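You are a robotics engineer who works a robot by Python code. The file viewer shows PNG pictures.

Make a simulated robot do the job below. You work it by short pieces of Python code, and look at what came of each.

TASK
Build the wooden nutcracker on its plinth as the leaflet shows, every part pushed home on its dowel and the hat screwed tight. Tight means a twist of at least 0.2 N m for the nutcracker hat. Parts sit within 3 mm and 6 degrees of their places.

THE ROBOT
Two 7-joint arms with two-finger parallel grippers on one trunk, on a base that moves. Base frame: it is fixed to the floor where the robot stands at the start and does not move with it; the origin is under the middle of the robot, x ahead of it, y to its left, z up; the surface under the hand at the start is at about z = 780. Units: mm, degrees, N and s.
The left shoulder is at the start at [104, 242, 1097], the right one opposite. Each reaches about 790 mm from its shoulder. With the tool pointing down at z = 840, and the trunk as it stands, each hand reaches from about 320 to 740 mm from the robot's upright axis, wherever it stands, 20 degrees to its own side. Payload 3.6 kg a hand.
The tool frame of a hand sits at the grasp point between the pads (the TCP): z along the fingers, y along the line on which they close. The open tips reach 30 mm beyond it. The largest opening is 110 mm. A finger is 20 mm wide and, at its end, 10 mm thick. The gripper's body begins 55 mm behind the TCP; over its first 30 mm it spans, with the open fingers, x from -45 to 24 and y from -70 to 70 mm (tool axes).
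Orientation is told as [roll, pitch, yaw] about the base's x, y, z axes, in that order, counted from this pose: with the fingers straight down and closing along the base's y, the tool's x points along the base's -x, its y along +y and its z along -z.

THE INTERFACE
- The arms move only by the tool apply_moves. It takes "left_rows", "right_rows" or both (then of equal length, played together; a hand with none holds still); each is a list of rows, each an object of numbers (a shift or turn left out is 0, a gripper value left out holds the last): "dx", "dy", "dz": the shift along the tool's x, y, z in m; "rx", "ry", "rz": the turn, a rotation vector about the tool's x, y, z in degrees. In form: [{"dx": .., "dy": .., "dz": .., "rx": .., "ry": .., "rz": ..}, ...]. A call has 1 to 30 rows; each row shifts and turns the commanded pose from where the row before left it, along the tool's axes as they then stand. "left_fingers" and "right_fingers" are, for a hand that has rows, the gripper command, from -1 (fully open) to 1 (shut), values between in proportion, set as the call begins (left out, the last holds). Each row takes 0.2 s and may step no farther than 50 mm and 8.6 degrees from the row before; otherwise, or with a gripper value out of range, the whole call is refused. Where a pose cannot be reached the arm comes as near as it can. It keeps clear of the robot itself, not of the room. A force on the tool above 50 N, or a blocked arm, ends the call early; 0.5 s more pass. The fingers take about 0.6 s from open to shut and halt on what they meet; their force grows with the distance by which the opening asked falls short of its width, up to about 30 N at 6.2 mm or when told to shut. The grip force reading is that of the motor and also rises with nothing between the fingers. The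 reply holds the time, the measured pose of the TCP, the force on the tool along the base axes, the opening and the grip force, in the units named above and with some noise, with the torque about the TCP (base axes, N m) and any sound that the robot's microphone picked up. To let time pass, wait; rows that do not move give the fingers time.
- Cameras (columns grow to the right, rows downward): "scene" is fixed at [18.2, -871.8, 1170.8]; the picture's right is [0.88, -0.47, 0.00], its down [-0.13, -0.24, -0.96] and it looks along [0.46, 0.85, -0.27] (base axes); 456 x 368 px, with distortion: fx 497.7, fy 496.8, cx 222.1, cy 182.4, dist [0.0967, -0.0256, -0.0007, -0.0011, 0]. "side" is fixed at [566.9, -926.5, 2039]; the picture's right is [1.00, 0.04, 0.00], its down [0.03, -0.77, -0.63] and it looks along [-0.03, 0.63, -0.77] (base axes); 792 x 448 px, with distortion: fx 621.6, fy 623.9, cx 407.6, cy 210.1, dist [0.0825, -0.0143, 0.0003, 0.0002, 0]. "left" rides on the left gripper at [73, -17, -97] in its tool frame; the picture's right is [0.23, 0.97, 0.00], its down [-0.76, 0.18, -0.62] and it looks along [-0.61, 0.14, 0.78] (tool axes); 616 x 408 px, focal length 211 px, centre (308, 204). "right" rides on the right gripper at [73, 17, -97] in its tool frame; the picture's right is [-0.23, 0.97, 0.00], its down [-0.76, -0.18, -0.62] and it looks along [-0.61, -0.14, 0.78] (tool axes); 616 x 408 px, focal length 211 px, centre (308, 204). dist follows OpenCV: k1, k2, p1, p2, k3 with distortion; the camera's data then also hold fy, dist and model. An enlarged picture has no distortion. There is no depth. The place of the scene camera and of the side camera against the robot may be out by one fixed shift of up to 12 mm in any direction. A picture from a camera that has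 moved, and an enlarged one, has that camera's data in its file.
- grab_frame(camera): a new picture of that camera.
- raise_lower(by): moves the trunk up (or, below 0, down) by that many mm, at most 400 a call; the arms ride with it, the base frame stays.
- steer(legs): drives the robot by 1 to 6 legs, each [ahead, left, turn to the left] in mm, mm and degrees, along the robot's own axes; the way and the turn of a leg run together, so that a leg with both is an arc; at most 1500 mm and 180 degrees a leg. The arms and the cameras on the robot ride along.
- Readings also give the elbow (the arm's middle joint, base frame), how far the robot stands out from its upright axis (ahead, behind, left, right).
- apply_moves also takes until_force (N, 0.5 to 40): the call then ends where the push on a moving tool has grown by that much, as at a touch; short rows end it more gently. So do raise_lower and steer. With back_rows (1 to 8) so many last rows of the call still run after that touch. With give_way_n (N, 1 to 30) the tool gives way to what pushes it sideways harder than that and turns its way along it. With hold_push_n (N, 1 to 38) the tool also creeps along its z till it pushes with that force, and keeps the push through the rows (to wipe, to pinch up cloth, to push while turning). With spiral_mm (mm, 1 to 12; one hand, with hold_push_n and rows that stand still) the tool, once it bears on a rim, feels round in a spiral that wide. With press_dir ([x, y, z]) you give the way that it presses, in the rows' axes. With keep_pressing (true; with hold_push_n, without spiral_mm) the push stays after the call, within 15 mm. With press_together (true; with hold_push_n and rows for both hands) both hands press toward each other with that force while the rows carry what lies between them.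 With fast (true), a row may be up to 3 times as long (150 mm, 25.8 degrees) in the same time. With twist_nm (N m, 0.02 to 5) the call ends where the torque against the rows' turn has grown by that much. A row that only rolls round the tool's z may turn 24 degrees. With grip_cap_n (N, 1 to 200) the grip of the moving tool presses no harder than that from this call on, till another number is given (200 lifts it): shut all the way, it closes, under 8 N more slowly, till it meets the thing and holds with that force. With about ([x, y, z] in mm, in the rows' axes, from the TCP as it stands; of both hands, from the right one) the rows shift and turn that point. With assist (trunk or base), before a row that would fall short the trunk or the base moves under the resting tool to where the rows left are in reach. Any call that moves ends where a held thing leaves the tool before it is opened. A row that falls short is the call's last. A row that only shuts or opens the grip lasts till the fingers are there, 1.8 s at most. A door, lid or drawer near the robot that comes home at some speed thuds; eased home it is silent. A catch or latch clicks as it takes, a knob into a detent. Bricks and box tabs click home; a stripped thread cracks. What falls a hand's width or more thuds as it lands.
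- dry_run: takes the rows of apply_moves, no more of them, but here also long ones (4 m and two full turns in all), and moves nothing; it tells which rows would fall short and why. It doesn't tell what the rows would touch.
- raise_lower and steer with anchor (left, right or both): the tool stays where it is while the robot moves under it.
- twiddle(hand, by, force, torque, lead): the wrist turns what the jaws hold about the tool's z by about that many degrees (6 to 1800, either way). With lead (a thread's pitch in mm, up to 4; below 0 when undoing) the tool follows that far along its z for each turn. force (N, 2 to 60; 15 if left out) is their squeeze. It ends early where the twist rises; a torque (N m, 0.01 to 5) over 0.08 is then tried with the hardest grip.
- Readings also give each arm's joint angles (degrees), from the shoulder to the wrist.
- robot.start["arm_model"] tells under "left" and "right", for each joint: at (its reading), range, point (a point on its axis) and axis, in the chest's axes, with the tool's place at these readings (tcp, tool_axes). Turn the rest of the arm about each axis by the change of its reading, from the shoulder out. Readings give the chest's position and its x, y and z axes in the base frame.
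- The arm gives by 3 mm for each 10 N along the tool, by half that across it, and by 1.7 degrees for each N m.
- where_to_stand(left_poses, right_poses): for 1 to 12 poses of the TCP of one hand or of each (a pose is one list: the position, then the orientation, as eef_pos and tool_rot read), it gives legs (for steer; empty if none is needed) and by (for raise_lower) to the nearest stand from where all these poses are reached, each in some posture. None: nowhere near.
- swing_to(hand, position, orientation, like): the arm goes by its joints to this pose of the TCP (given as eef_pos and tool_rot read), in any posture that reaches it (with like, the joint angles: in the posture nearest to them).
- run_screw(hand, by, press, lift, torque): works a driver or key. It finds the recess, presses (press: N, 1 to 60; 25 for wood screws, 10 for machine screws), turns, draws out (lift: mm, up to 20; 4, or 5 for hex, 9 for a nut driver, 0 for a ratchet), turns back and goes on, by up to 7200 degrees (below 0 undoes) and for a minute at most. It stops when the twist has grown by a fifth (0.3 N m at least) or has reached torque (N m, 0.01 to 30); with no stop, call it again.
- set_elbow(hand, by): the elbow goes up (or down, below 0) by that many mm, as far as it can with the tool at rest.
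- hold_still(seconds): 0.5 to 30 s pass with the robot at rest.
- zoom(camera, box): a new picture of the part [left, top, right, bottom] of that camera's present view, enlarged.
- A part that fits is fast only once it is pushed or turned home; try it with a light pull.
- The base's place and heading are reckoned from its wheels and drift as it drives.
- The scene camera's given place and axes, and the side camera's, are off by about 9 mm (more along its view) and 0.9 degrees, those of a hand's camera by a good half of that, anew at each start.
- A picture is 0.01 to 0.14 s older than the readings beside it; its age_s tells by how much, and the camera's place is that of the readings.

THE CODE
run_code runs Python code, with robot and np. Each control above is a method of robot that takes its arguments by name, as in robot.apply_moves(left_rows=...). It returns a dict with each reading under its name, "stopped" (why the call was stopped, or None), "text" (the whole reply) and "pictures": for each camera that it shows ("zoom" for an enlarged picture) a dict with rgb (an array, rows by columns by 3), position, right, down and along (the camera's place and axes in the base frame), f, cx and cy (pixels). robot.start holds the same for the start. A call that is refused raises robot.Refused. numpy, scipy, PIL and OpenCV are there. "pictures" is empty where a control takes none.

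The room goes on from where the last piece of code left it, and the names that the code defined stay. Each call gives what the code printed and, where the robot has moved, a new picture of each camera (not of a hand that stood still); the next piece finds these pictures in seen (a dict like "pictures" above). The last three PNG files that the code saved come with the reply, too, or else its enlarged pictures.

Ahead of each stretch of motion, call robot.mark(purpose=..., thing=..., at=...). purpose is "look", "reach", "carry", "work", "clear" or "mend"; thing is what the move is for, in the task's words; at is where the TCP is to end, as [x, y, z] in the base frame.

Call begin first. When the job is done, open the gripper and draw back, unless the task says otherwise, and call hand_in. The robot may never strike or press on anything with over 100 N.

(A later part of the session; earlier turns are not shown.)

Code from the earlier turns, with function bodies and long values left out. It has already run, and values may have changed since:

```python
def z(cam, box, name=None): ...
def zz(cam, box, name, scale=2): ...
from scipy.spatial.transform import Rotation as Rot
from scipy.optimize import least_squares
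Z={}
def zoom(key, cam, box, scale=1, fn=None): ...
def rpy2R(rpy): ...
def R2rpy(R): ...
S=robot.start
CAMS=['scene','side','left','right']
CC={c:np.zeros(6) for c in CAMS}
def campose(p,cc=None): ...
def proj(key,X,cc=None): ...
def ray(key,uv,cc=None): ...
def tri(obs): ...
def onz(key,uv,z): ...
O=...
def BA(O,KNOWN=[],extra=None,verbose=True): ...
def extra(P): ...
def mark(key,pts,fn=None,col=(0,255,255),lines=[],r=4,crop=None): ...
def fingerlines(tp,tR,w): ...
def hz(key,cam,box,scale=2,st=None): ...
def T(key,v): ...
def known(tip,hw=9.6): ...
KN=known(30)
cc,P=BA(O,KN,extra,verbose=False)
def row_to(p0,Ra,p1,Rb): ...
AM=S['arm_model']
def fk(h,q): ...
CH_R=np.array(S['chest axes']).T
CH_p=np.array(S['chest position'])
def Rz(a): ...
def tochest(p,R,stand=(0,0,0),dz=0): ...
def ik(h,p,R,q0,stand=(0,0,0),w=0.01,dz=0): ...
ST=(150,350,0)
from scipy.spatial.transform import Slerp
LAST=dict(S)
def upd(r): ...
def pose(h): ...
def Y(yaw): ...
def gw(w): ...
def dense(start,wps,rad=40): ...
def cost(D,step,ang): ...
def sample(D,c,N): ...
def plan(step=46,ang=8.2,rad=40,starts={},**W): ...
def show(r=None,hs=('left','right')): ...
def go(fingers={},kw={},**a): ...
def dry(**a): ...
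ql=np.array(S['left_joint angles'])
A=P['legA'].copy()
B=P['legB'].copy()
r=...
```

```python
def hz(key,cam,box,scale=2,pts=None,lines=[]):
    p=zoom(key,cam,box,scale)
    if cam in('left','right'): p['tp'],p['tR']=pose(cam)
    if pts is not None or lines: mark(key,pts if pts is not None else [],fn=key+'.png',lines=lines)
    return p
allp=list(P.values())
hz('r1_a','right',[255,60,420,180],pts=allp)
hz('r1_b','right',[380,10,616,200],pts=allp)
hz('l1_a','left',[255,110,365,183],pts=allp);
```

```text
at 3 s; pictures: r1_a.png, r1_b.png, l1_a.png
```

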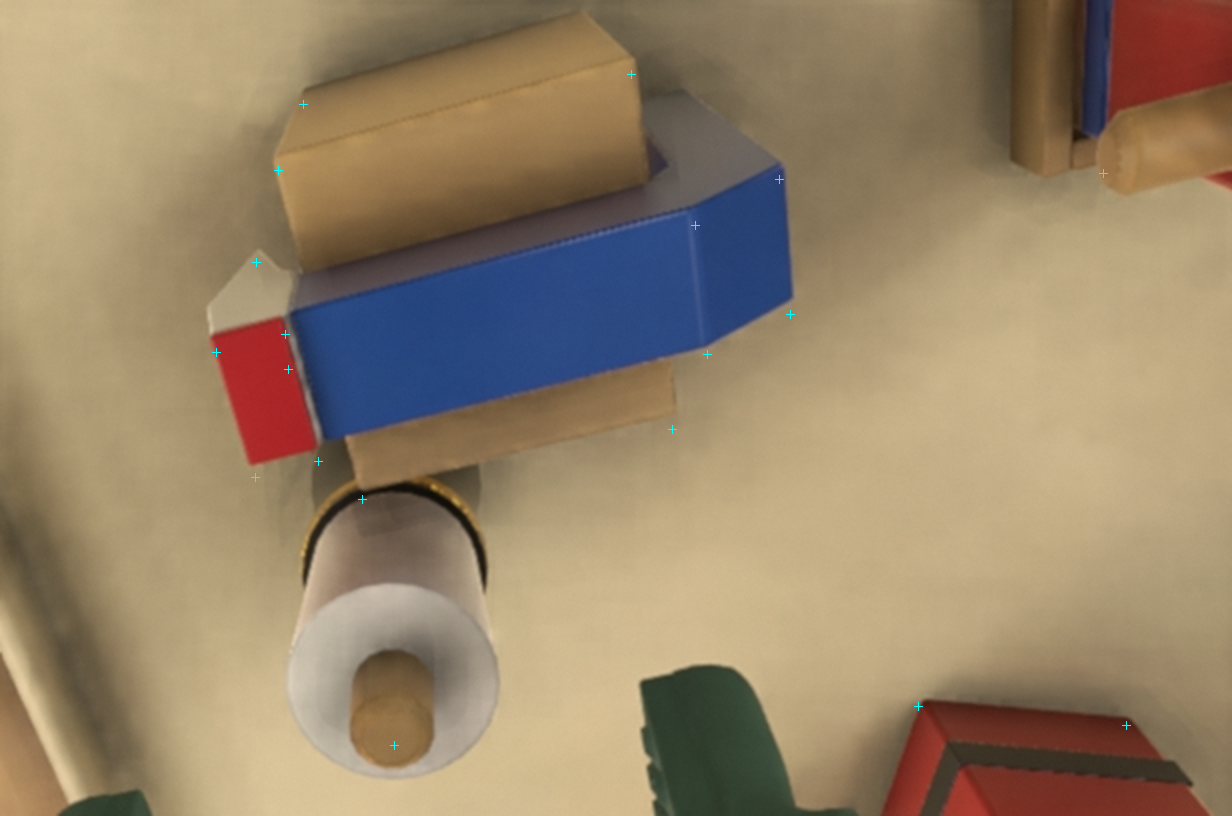

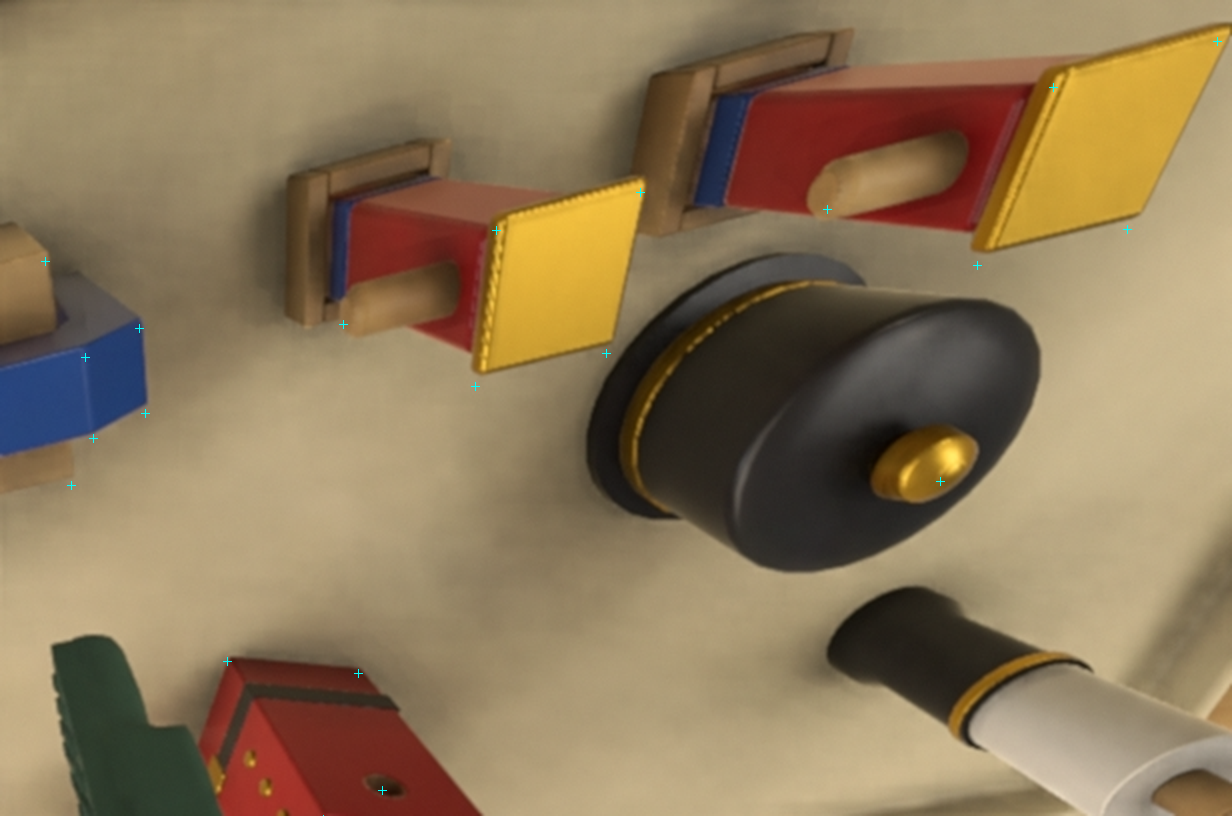

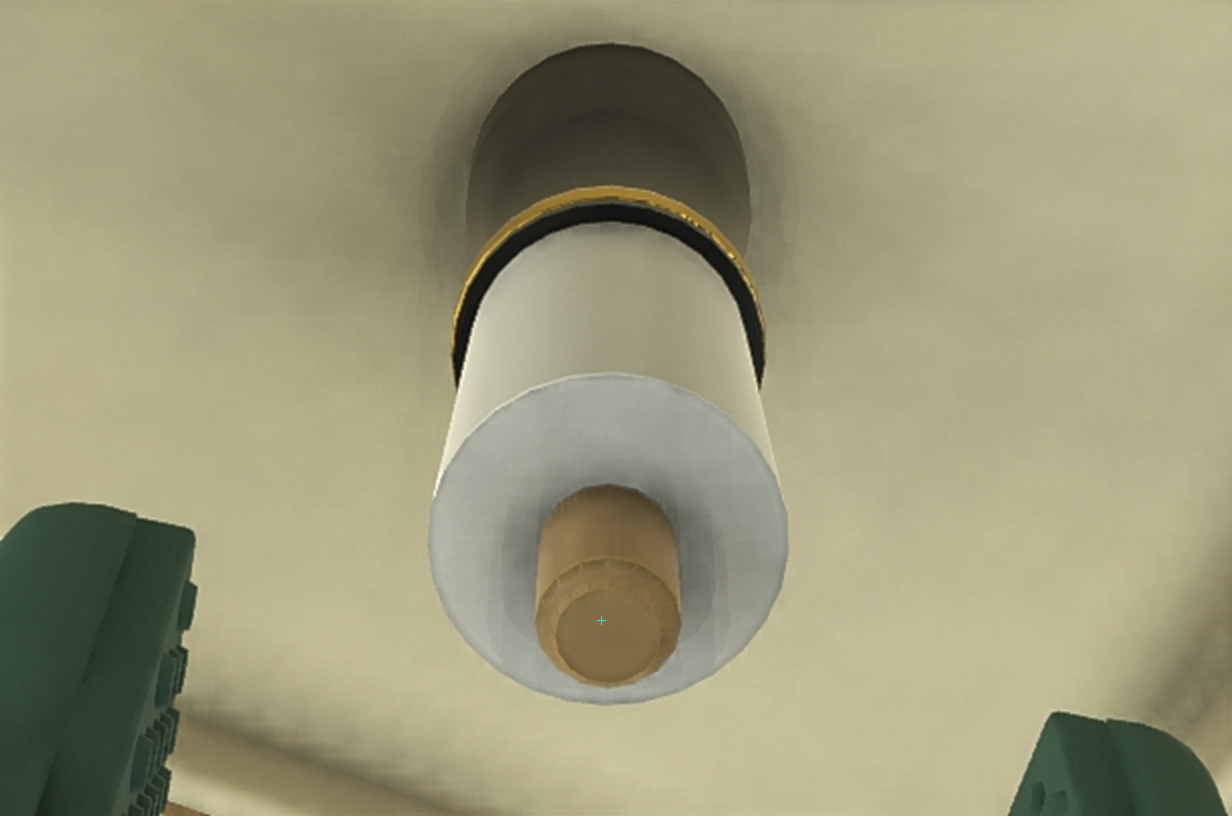

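```python
def add(key,**pts):
    for n,uv in pts.items(): O.setdefault(n,{})[key]=uv
add('r1_a',legB=(391,733),jFm=(211,336),jFp=(249,465),jRm=(282,317),jRp=(316,448),jBm=(691,209),jBp=(705,346),jCm=(782,163),jCp=(793,296),kFm=(274,157),kBm=(635,59),kFp=(361,489),kBp=(676,413),kFm0=(303,91),beardm=(258,250),bFL0=(923,701),bBL0=(1128,717))
add('r1_b',a2mm=(499,217),a2mp=(643,177),a2pm=(481,373),a2pp=(612,341),a1mm=(1055,70),a1pm=(986,250),a1pp=(1140,213),a1tip=(822,192),a2tip=(346,312),knob=(945,465),holeL=(384,786))
add('l1_a',legA=(609,636))
add('l_j',jCm=(122,478),jCp=(167,606))
cc,P=BA(O,KN,extra); CC.update(cc)
for n in ['legA','legB','D1','D2','bFL0','knob']: print(n,P[n])
allp=list(P.values())
hz('l1_b','left',[0,0,180,120],pts=allp)
hz('l1_c','left',[420,235,523,303],pts=allp);
```

```text
scene [-3.72 12.55 10.02 -0.85  0.76  0.07]
side [ 0.66 -1.44  3.76  0.04  0.2  -0.41]
left [ 2.36 -3.96  3.31 -0.28 -0.59 -0.1 ]
right [ 2.07 -1.88 -3.27  0.47 -0.45  0.63]
cost 110.43027765026989
legA [520.19 -73.99 872.33]
legB [ 377.3  -313.52  873.01]
D1 [726.09 256.97 818.62]
D2 [731.49 286.39 818.58]
bFL0 [ 452.44 -243.96  785.02]
knob [ 430.61 -123.06  845.49]
at 3 s; pictures: l1_b.png, l1_c.png
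```

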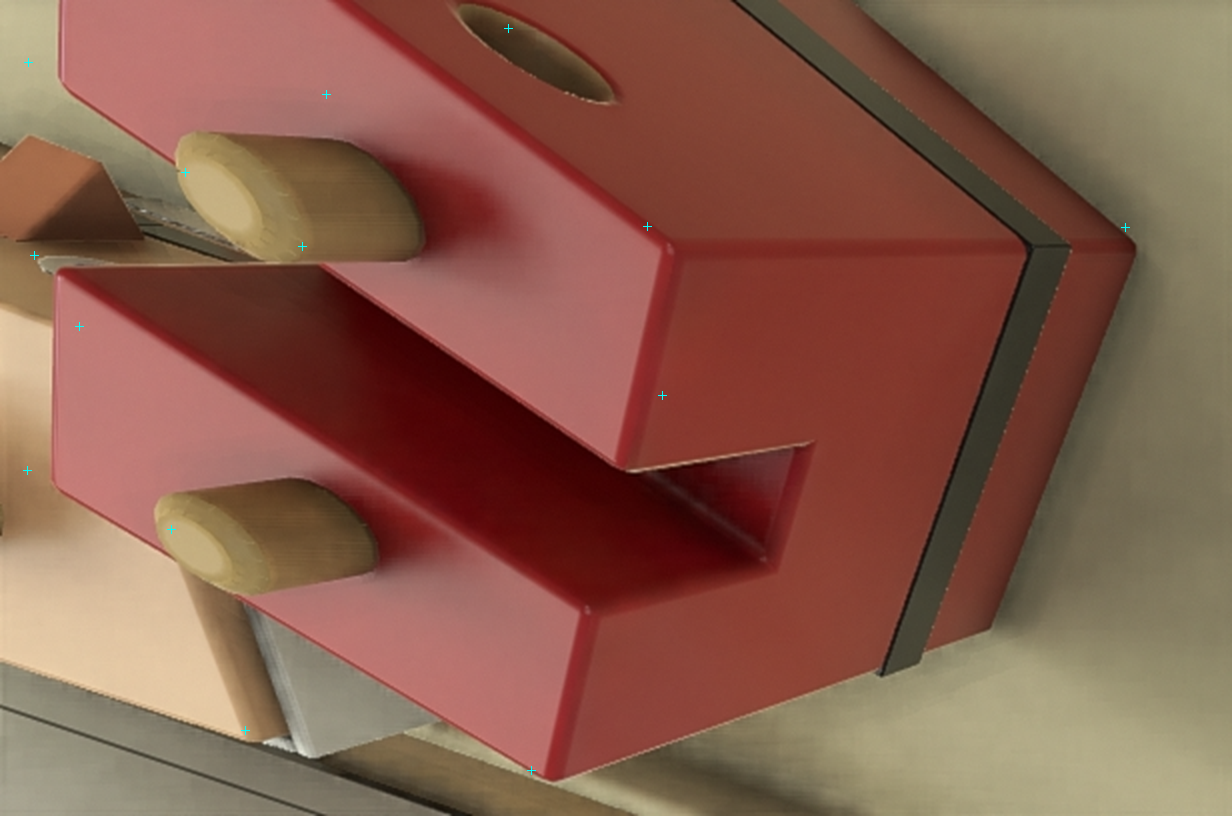

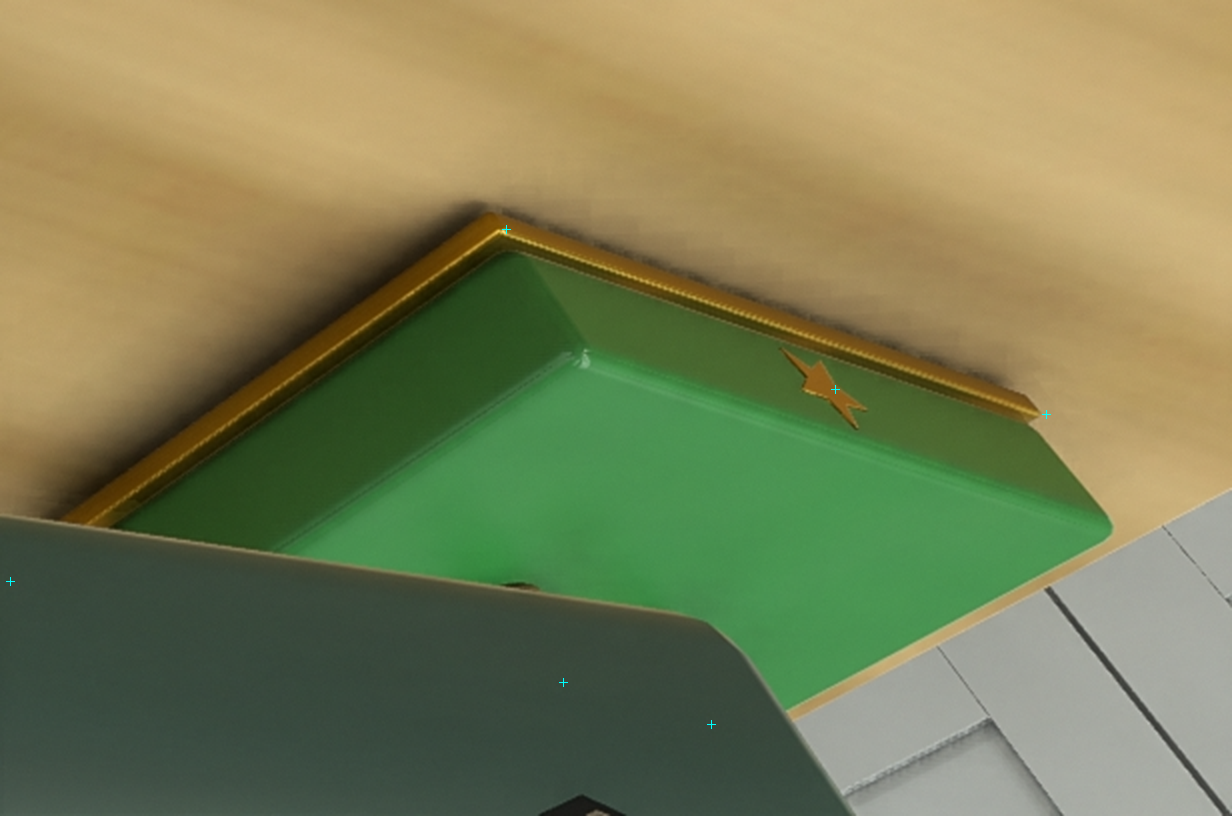

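```python
add('l1_b',B1=(222,197),B2=(195,545),bBL=(668,245),bBR=(552,781),bFR=(53,488),sFL=(60,82),sFR=(57,270),holeL=(535,53),bBL0=(1138,246),hBp=(250,742))
add('l1_c',rim_mm=(502,230),rim_mp=(1041,412),star=(826,386))
for k,p in Z.items():
    if p['cam'] in('left','right'): p['grp']=p['cam']+('1' if k[1]=='1' else '0')
GG={}  # per-stop pose error of the tool (base axes): shift, rotvec deg
FS={c:np.zeros(3) for c in CAMS} # focal scale %, cx, cy shift (px of the whole picture)
def campose(p,cc=None,gg=None):
    cc=(cc or CC)[p['cam']]
    if '_Rc' not in p:
        Rc=np.array([p['right'],p['down'],p['along']]).T; U,_,Vt=np.linalg.svd(Rc); p['_Rc']=U@Vt
    Rc=p['_Rc']
    c=np.array(p['position'])+Rc@cc[:3]; Rc=Rc@Rot.from_rotvec(np.radians(cc[3:6])).as_matrix()
    g=(GG if gg is None else gg).get(p.get('grp'))
    if g is not None:
        Rg=Rot.from_rotvec(np.radians(g[3:])).as_matrix(); c=p['tp']+g[:3]+Rg@(c-p['tp']); Rc=Rg@Rc
    return c,Rc,p['f']*(1+(cc[6]/100 if len(cc)>6 else 0))
def proj(key,X,cc=None,gg=None):
    p=Z[key]; c,Rc,f=campose(p,cc,gg)
    q=(np.asarray(X,float)-c)@Rc
    return np.stack([f*q[...,0]/q[...,2]+p['cx'],f*q[...,1]/q[...,2]+p['cy']],-1)*p['scale']
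def ray(key,uv,cc=None,gg=None):
    p=Z[key]; c,Rc,f=campose(p,cc,gg)
    d=Rc@np.array([(uv[0]/p['scale']-p['cx'])/f,(uv[1]/p['scale']-p['cy'])/f,1.]); return c,d/np.linalg.norm(d)
for c in CAMS: CC[c]=np.append(CC[c][:6],0.)
def BA(O,KNOWN=[],extra=None,verbose=True,sg=(0.7,0.15),sf=0.5):
    names=[n for n in O if len(O[n])>1]; X0=np.array([tri(O[n]) for n in names])
    keys=sorted({k for n in names for k in O[n]}); grps=sorted({Z[k]['grp'] for k in keys if 'grp' in Z[k]})
    ng=len(grps)
    def unpack(x):
        return {c:x[7*i:7*i+7] for i,c in enumerate(CAMS)},{g:x[28+6*i:34+6*i] for i,g in enumerate(grps)},x[28+6*ng:].reshape(-1,3)
    idx={k:[i for i,n in enumerate(names) if k in O[n]] for k in keys}
    uv={k:np.array([O[names[i]][k] for i in idx[k]],float) for k in keys}
    sig={k:np.sqrt(1.5**2+(0.25*Z[k]['f']*Z[k]['scale']/np.linalg.norm(X0[idx[k]]-Z[k]['position'],axis=1))**2)[:,None] for k in keys}
    def res(x):
        cc,gg,X=unpack(x); r=[]
        for k in keys: r.append(((proj(k,X[idx[k]],cc,gg)-uv[k])/sig[k]).ravel())
        for k,u,Xk,s in KNOWN:
            d=np.linalg.norm(Xk-Z[k]['position']); r.append((proj(k,Xk,cc,{})-np.array(u))/(Z[k]['f']*Z[k]['scale']/d*s))
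        for c in CAMS:
            r.append(cc[c][:3]/(9 if c in('scene','side') else 3)); r.append(cc[c][3:6]/(0.6 if c in('scene','side') else 0.4)); r.append(cc[c][6:]/sf)
        for g in grps:
            s=SG.get(g,sg); r.append(gg[g][:3]/s[0]); r.append(gg[g][3:]/s[1])
        if extra: r.append(np.array(extra(dict(zip(names,X)))))
        return np.concatenate(r)
    x0=np.concatenate([CC[c] for c in CAMS]+[GG.get(g,np.zeros(6)) for g in grps]+[X0.ravel()])
    s=least_squares(res,x0,loss='soft_l1',f_scale=2.)
    cc,gg,X=unpack(s.x)
    if verbose:
        for c in CAMS: print(c,cc[c])
        for g in gg: print(g,gg[g])
        print('cost',s.cost)
    return cc,gg,dict(zip(names,X))
SG={}
for sg,sf in(((0.05,0.01),0.01),((0.05,0.01),1),((0.7,0.15),0.01),((0.7,0.15),1)):
    cc,gg,P=BA(O,KN,extra,sg=sg,sf=sf); print(P['legA'],P['legB'],P['D1'],'\n')
```

```text
scene [-1.5  14.29  8.32 -0.76  0.62  0.04  0.  ]
side [ 1.93 -0.62  1.31  0.09  0.15 -0.58  0.  ]
left [ 1.97 -4.07  2.34 -0.29 -0.37 -0.12  0.  ]
right [ 1.59 -1.81 -2.85  0.45 -0.28  0.58 -0.  ]
left0 [ 0.03  0.01  0.    0.   -0.    0.01]
left1 [-0.08 -0.02 -0.01 -0.    0.   -0.01]
right0 [-0.04  0.01  0.05  0.    0.    0.01]
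right1 [ 0.08 -0.   -0.03 -0.   -0.   -0.01]
cost 136.2586721385656
[520.07 -73.72 871.9 ] [ 378.01 -313.67  872.13] [726.12 259.01 818.66] 

scene [-2.07 15.63  0.95 -0.68  0.66 -0.02  0.88]
side [ 0.43  0.93 -2.74  0.15  0.21 -0.62  0.25]
left [ 2.03 -3.99  1.88 -0.34 -0.39 -0.08  0.1 ]
right [ 1.64 -2.26 -1.76  0.33 -0.34  0.59 -0.53]
left0 [ 0.02  0.01  0.01 -0.   -0.    0.  ]
left1 [-0.04 -0.01 -0.01  0.    0.   -0.  ]
right0 [-0.02  0.02  0.02  0.    0.    0.01]
right1 [ 0.04 -0.01 -0.   -0.   -0.   -0.01]
cost 125.65248378867727
[520.26 -73.72 871.86] [ 378.01 -313.97  871.8 ] [726.27 258.87 819.3 ] 

scene [-0.33 13.19 10.12 -0.81  0.54 -0.1   0.  ]
side [ 0.98 -1.95  4.38  0.03  0.17 -0.7   0.  ]
left [ 1.81 -3.33  3.01 -0.13 -0.35 -0.17 -0.  ]
right [ 1.36 -2.7  -2.66  0.27 -0.3   0.4   0.  ]
left0 [ 0.04  0.19  0.87 -0.05  0.01 -0.04]
left1 [-0.95 -0.45  0.57  0.02 -0.04  0.01]
right0 [-0.38  0.63  0.59  0.   -0.04  0.  ]
right1 [ 0.99  0.22  0.35  0.06  0.04 -0.13]
cost 101.26176982499953
[519.65 -74.08 872.46] [ 378.32 -313.7   872.85] [724.83 258.56 818.9 ] 

scene [-0.38 12.94  2.67 -0.82  0.54 -0.08  1.  ]
side [ 1.29 -1.97  0.15  0.03  0.14 -0.7   0.36]
left [ 1.77 -3.23  3.18 -0.09 -0.34 -0.18 -0.08]
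right [ 1.35 -2.61 -2.69  0.3  -0.29  0.39  0.02]
left0 [ 0.15  0.09  0.79 -0.05  0.01 -0.03]
left1 [-1.08 -0.4   0.55  0.01 -0.04  0.01]
right0 [-0.33  0.7   0.56 -0.01 -0.04  0.01]
right1 [ 0.96  0.26  0.37  0.07  0.04 -0.14]
cost 99.46402132112209
[519.45 -74.05 872.53] [ 378.28 -313.64  872.87] [724.35 258.5  818.78]
at 3 s; pictures: none, as the robot has not moved
```

```python
cc,gg,P=BA(O,KN,extra,verbose=False,sf=0.15); CC.update(cc); GG.update(gg)
A=P['legA']-GG['left1'][:3]; B=P['legB']-GG['right1'][:3]; print(A,B)
robot.mark(purpose='reach',thing='the two legs',at=[float(B[0]),float(B[1]),848.])
r=go(left=[([A[0],A[1],900],Y(0)),([A[0],A[1],848],Y(0))],right=[([B[0],B[1],900],Y(-10)),([B[0],B[1],848],Y(-10))],step=25,kw=dict())
r=upd(robot.apply_moves(left_rows=[{}],right_rows=[{}],left_fingers=1,right_fingers=1)); show(r)
```

```text
[520.59 -73.63 871.9 ] [ 377.32 -313.92  872.52]
left [518.6, -72.7, 847.5] [0.0, 0.1, 0.0] F [0.2, 0.2, 0.2] T [0.0, -0.01, 0.0] w 50.2 0.2 q [106, -4, -105, 71, 125, -91, 101]
right [377.4, -314.4, 850.4] [0.0, -0.3, -10.1] F [0.0, 0.2, -0.3] T [0.02, 0.0, -0.01] w 50.3 0.1 q [102, 77, -101, 134, -129, 97, -142]
left [518.5, -72.3, 847.7] [0.0, 0.1, 0.0] F [0.1, -0.8, -0.2] T [0.0, 0.03, -0.01] w 24.4 29.7 q [106, -4, -105, 71, 125, -91, 101]
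right [377.5, -314.4, 850.8] [0.0, -0.3, -10.1] F [0.7, -0.3, 0.9] T [-0.04, -0.04, -0.02] w 24.4 30.0 q [102, 77, -101, 134, -129, 98, -142]
at 6 s; pictures: scene, right, left, side
```

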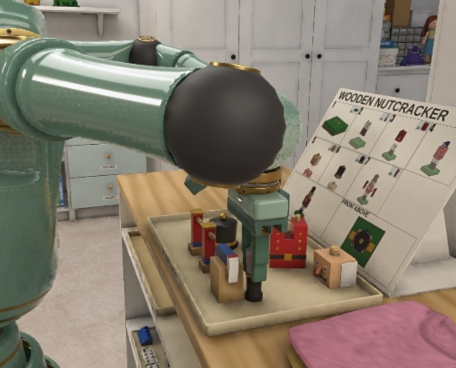

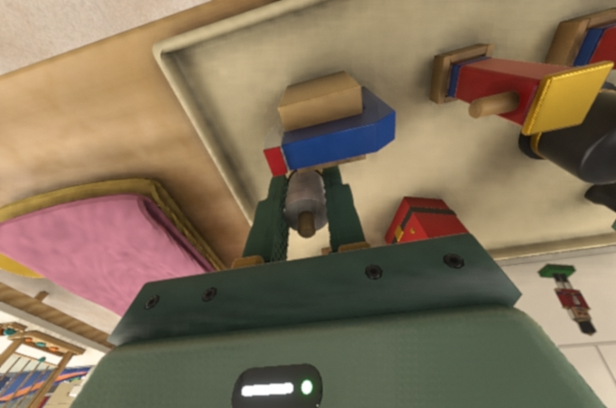

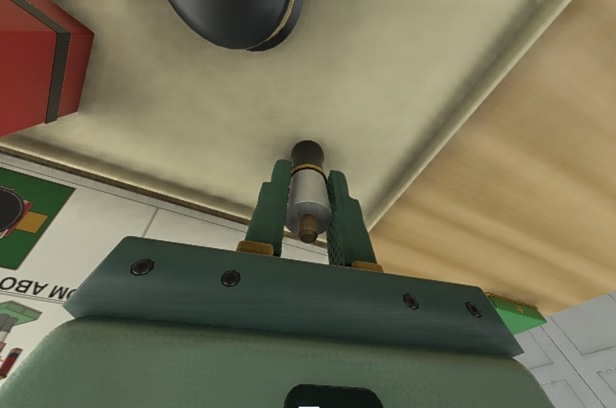

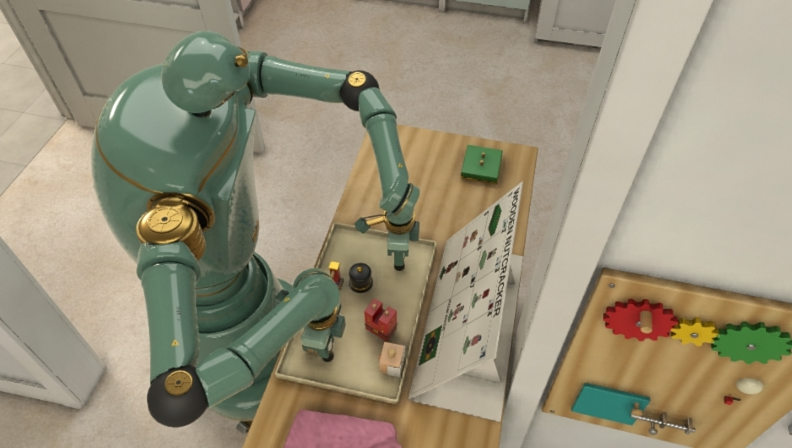

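```python
robot.mark(purpose='carry',thing='the two legs to the plinth',at=[731.,287.,905.])
pl,Rl=pose('left'); pr,Rr=pose('right')
r=go(left=[(pl+[0,0,115],Y(0))],right=[(pr+[1.5,0,40],Y(-10)),(pr+[10,0,125],Y(-10))],step=35)
r=upd(robot.steer(legs=[[148,353,0]])); print(r['text'])
```

```text
left [519.3, -70.3, 962.8] [0.0, 0.3, 0.0] F [0.0, 0.6, -0.5] T [0.01, -0.03, 0.01] w 24.4 30.0 q [118, -4, -100, 70, 139, -102, 104]
right [385.8, -314.8, 974.4] [-0.1, 0.2, -10.0] F [-0.5, 0.3, -0.2] T [0.0, -0.03, -0.01] w 24.4 30.0 q [118, 76, -92, 132, -120, 120, -154]
time: 10.3
left_eef_pos: [670.1, 273.5, 963.5]
left_tool_rot: [0.0, 0.2, 0.1]
left_ft_force: [0.0, -0.6, -0.2]
left_ft_torque: [-0.01, -0.01, 0.03]
left_grip_width: 24.4
left_finger_force: 29.3
left_joint angles: [118.0, -3.6, -100.4, 70.5, 139.3, -102.0, 103.6]
left_elbow: [552.1, 537.9, 1171.7]
right_eef_pos: [536.5, 30.3, 975.7]
right_tool_rot: [-0.1, 0.2, -10.0]
right_ft_force: [0.4, -0.3, 0.2]
right_ft_torque: [-0.01, 0.03, -0.04]
right_grip_width: 24.4
right_finger_force: 29.8
right_joint angles: [118.4, 75.5, -92.4, 131.5, -119.6, 119.6, -154.1]
right_elbow: [353.8, -194.1, 1125.1]
trunk travel left (down, up): [-217.0, 546.0]
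robot x, y, heading: [150.1, 345.1, 0.1]
stands out: [575.0, 320.0, 299.0, 601.0]
chest position: [231.9, 344.6, 1104.6]
chest axes: [[0.9726, 0.0002, -0.2325], [-0.0002, 1.0, -0.0003], [0.2325, 0.0003, 0.9726]]
at 10 s; pictures: scene, right, left, side
```

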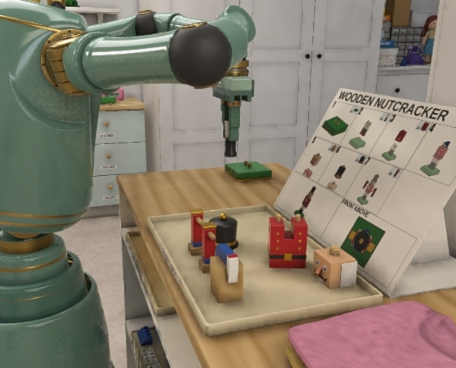

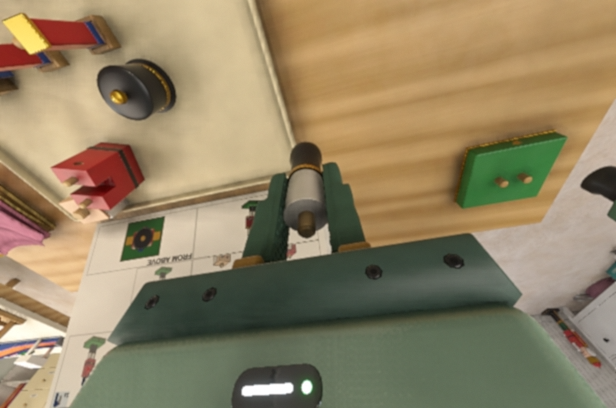

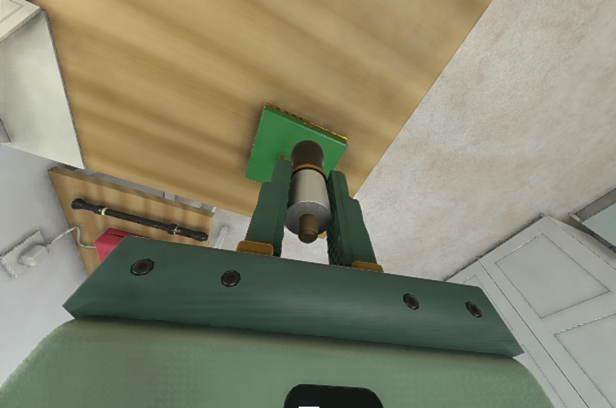

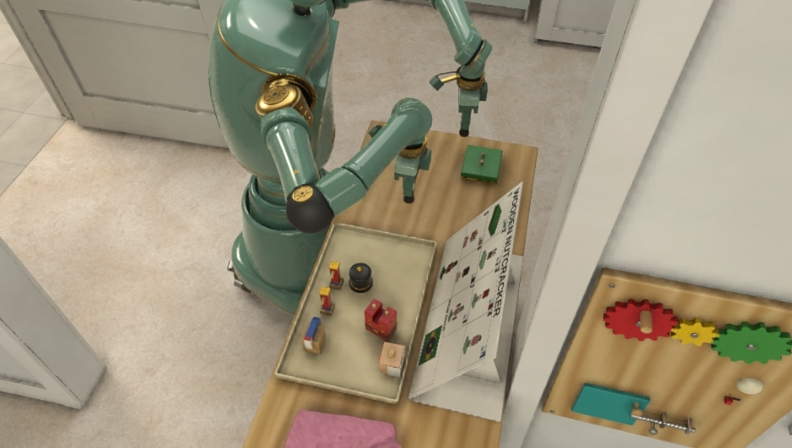

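```python
def circ(c,R,r,n=48):
    t=np.linspace(0,2*np.pi,n+1); return np.array(c)+np.outer(np.cos(t)*r,R[:,0])+np.outer(np.sin(t)*r,R[:,1])
allp=list(P.values())
hz('r2_a','right',[450,120,580,215],pts=allp)
hz('r2_b','right',[0,10,190,225],pts=allp)
hz('l2_a','left',[235,95,385,250],pts=allp);
```

```text
at 10 s; pictures: r2_a.png, r2_b.png, l2_a.png
```

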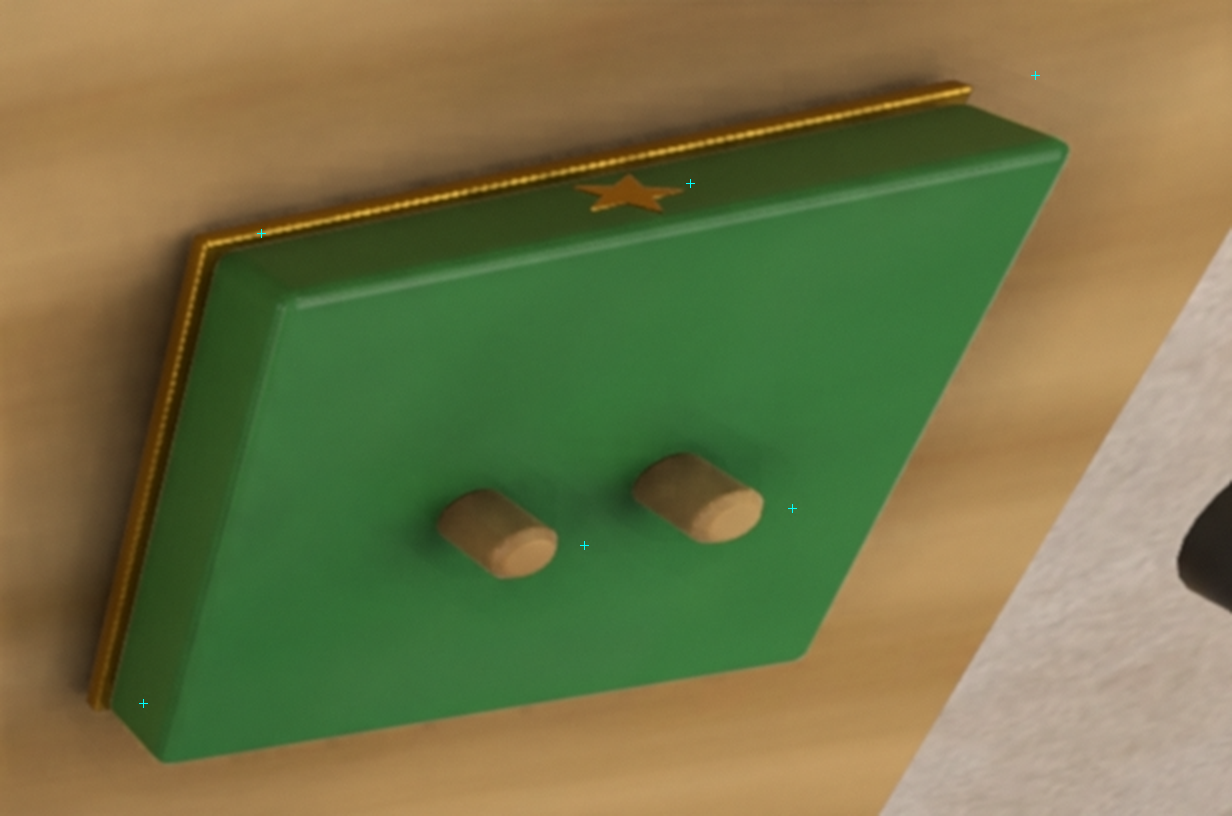

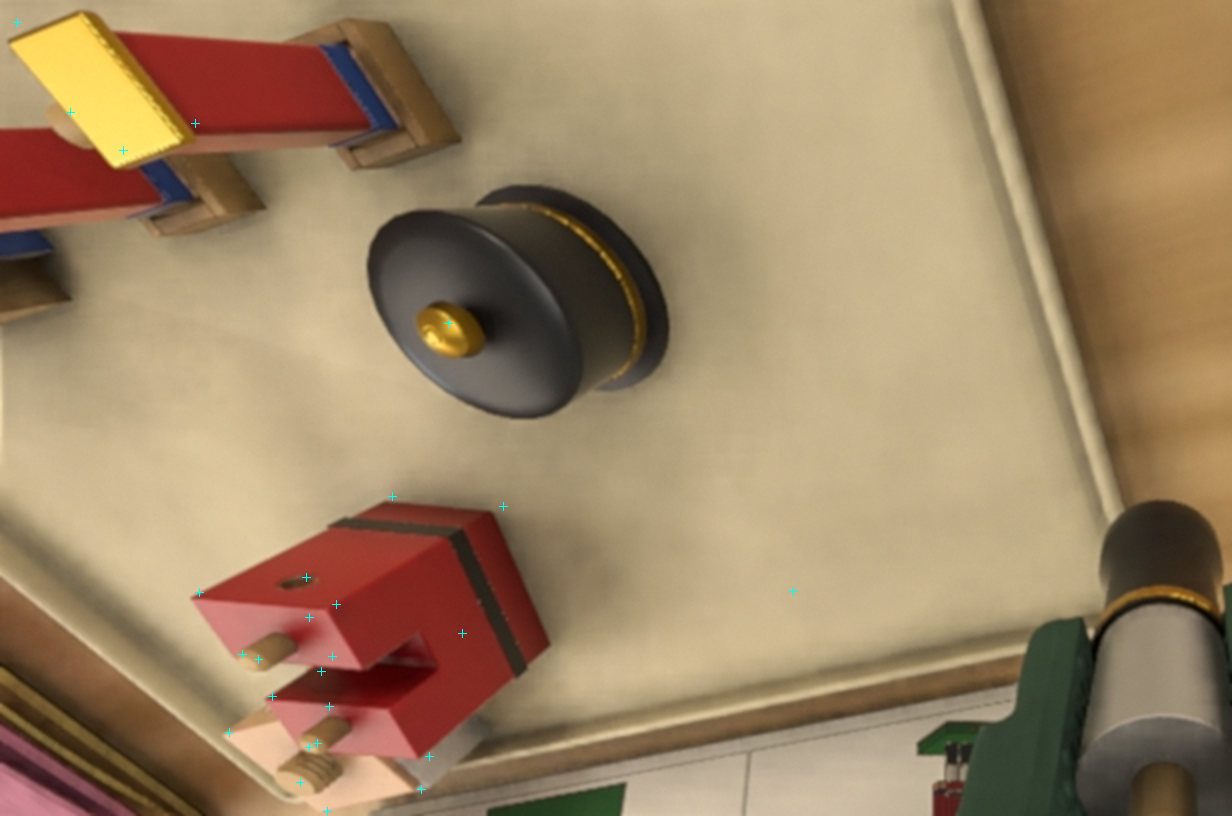

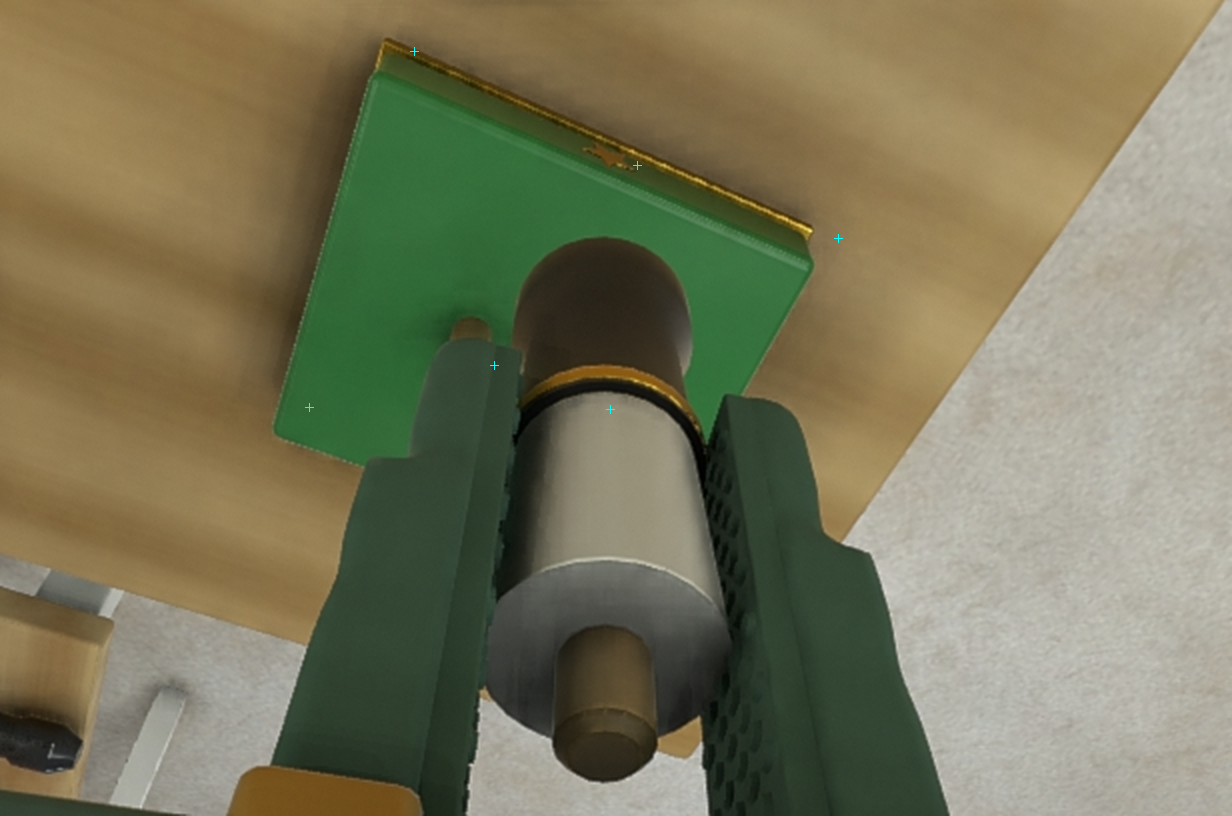

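```python
add('r2_a',D1=(528,556),D2=(735,519),star=(628,194),rim_mm=(206,244),rim_mp=(970,90),rim_pm=(101,710))
add('r2_b',a1mm=(10,41),a1mp=(84,11),a1pm=(115,167),a1pp=(188,143),knob=(435,328),bFL=(192,598),bBL=(328,611),bBR=(416,757),bFL0=(384,502),bBL0=(492,512),holeL=(296,582),B1=(250,659),B2=(311,742),stud=(292,781))
add('l2_a',rim_mm=(386,42),rim_mp=(812,231),star=(608,156))
for k in('r2_a','r2_b'): Z[k]['grp']='right2'
Z['l2_a']['grp']='left2'
odo=(np.array([10,10,.7]),np.array([.15,.15,.7])); SG.update(right2=odo,left2=odo)
cc,gg,P=BA(O,KN,extra,sf=0.15); CC.update(cc); GG.update(gg)
for n in ['D1','D2','rim_mm','rim_mp','rim_pm','B1','B2','stud','knob']: print(n,P[n])
# leg in the left hand, in tool axes
def intool(key,uv,ytool=None,ztool=None):
    p=Z[key]; c,d=ray(key,uv,gg={}); c=p['tR'].T@(c-p['tp']); d=p['tR'].T@d
    return c+d*((ztool-c[2])/d[2] if ztool is not None else (ytool-c[1])/d[1])
print('left dowel top',intool('l2_a',(605,756),ztool=847.7-871.9))
hz('r2_c','right',[250,135,365,245]);
pl,Rl=pose('left')
hz('s2','scene',[205,120,281,190]); hz('d2','side',[420,105,540,190],1.5);
```

```text
scene [-0.29 12.33  9.82 -0.88  0.54 -0.09  0.06]
side [ 1.43 -2.63  4.64 -0.    0.14 -0.67  0.02]
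left [ 1.9  -3.18  3.25 -0.06 -0.38 -0.19 -0.06]
right [ 1.6  -2.43 -3.    0.35 -0.38  0.34  0.06]
left0 [ 0.15  0.33  0.59 -0.07  0.01 -0.04]
left1 [-1.11 -0.6   0.37  0.02 -0.03  0.02]
left2 [ 0.05  6.54  0.06 -0.   -0.    0.11]
right0 [-0.26  0.64  0.34  0.04 -0.08  0.01]
right1 [ 0.98  0.1   0.18  0.07 -0.   -0.13]
right2 [ 0.75  7.52  1.54 -0.06  0.11 -0.02]
cost 122.57745894765452
D1 [724.69 258.43 818.18]
D2 [729.98 288.01 818.09]
rim_mm [668.9  227.82 784.18]
rim_mp [688.23 336.55 784.17]
rim_pm [767.83 210.73 783.88]
B1 [ 474.45 -233.73  871.57]
B2 [ 502.09 -249.23  871.56]
stud [ 517.72 -323.9   840.35]
knob [ 430.63 -123.16  844.9 ]
left dowel top [  0.79   0.45 -24.2 ]
at 10 s; pictures: r2_c.png, s2.png, d2.png
```

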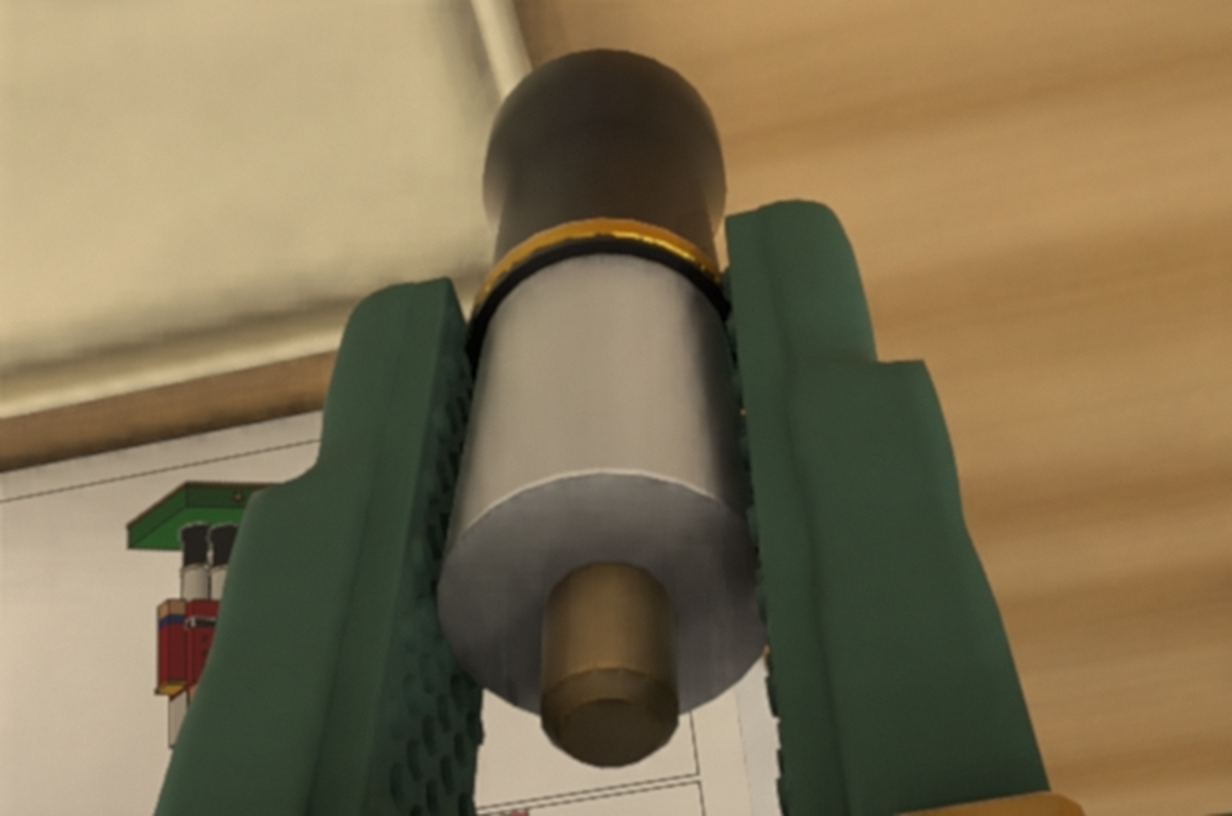

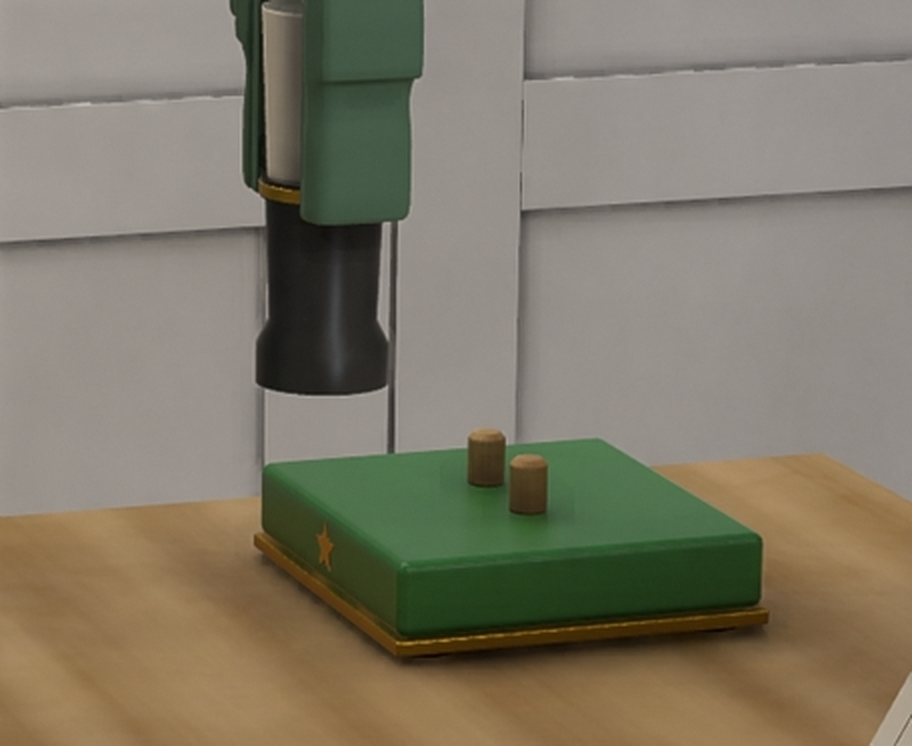

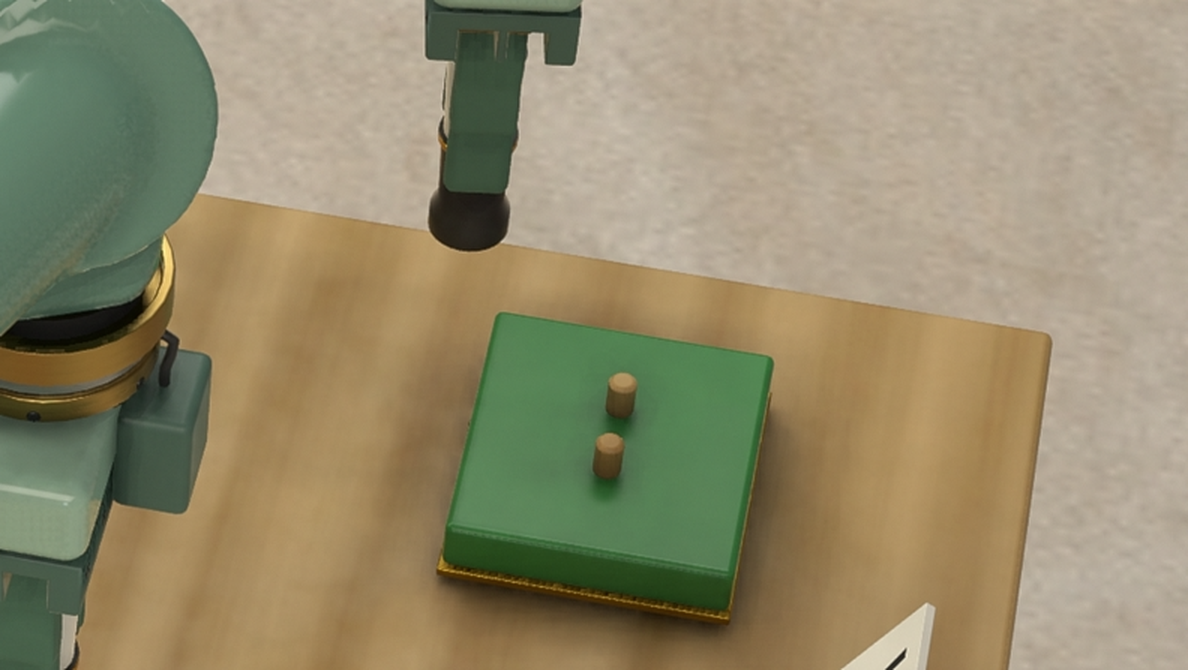

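```python
tg=np.array([730.8,281.1,886])
robot.mark(purpose='carry',thing='first leg onto its plinth dowel',at=[730.8,281.1,867.])
r=go(left=[(tg+[0,0,30],Y(0)),(tg,Y(0))],step=30)
D2=P['D2'];I=np.eye(3)
def leglines(c,R=np.eye(3)):
    c=np.array(c,float); return [circ(c,R,13.5),circ(c+R[:,2]*74,R,13.1),circ(c+R[:,2]*42,R,13.2)]
L=leglines(D2+[0,0,5])
hz('s3','scene',[205,120,281,190],lines=L); hz('d3','side',[420,105,540,190],1.5,lines=L); hz('r3','right',[465,130,585,215])
Z['r3']['grp']='right2'; mark('r3',[],lines=L,fn='r3.png')
```

```text
left [731.3, 281.6, 885.2] [0.0, 0.2, 0.1] F [0.7, 0.0, -0.3] T [0.02, -0.01, -0.02] w 24.4 30.1 q [106, -9, -101, 50, 130, -100, 89]
at 12 s; pictures: scene, left, side, s3.png, d3.png, r3.png
```

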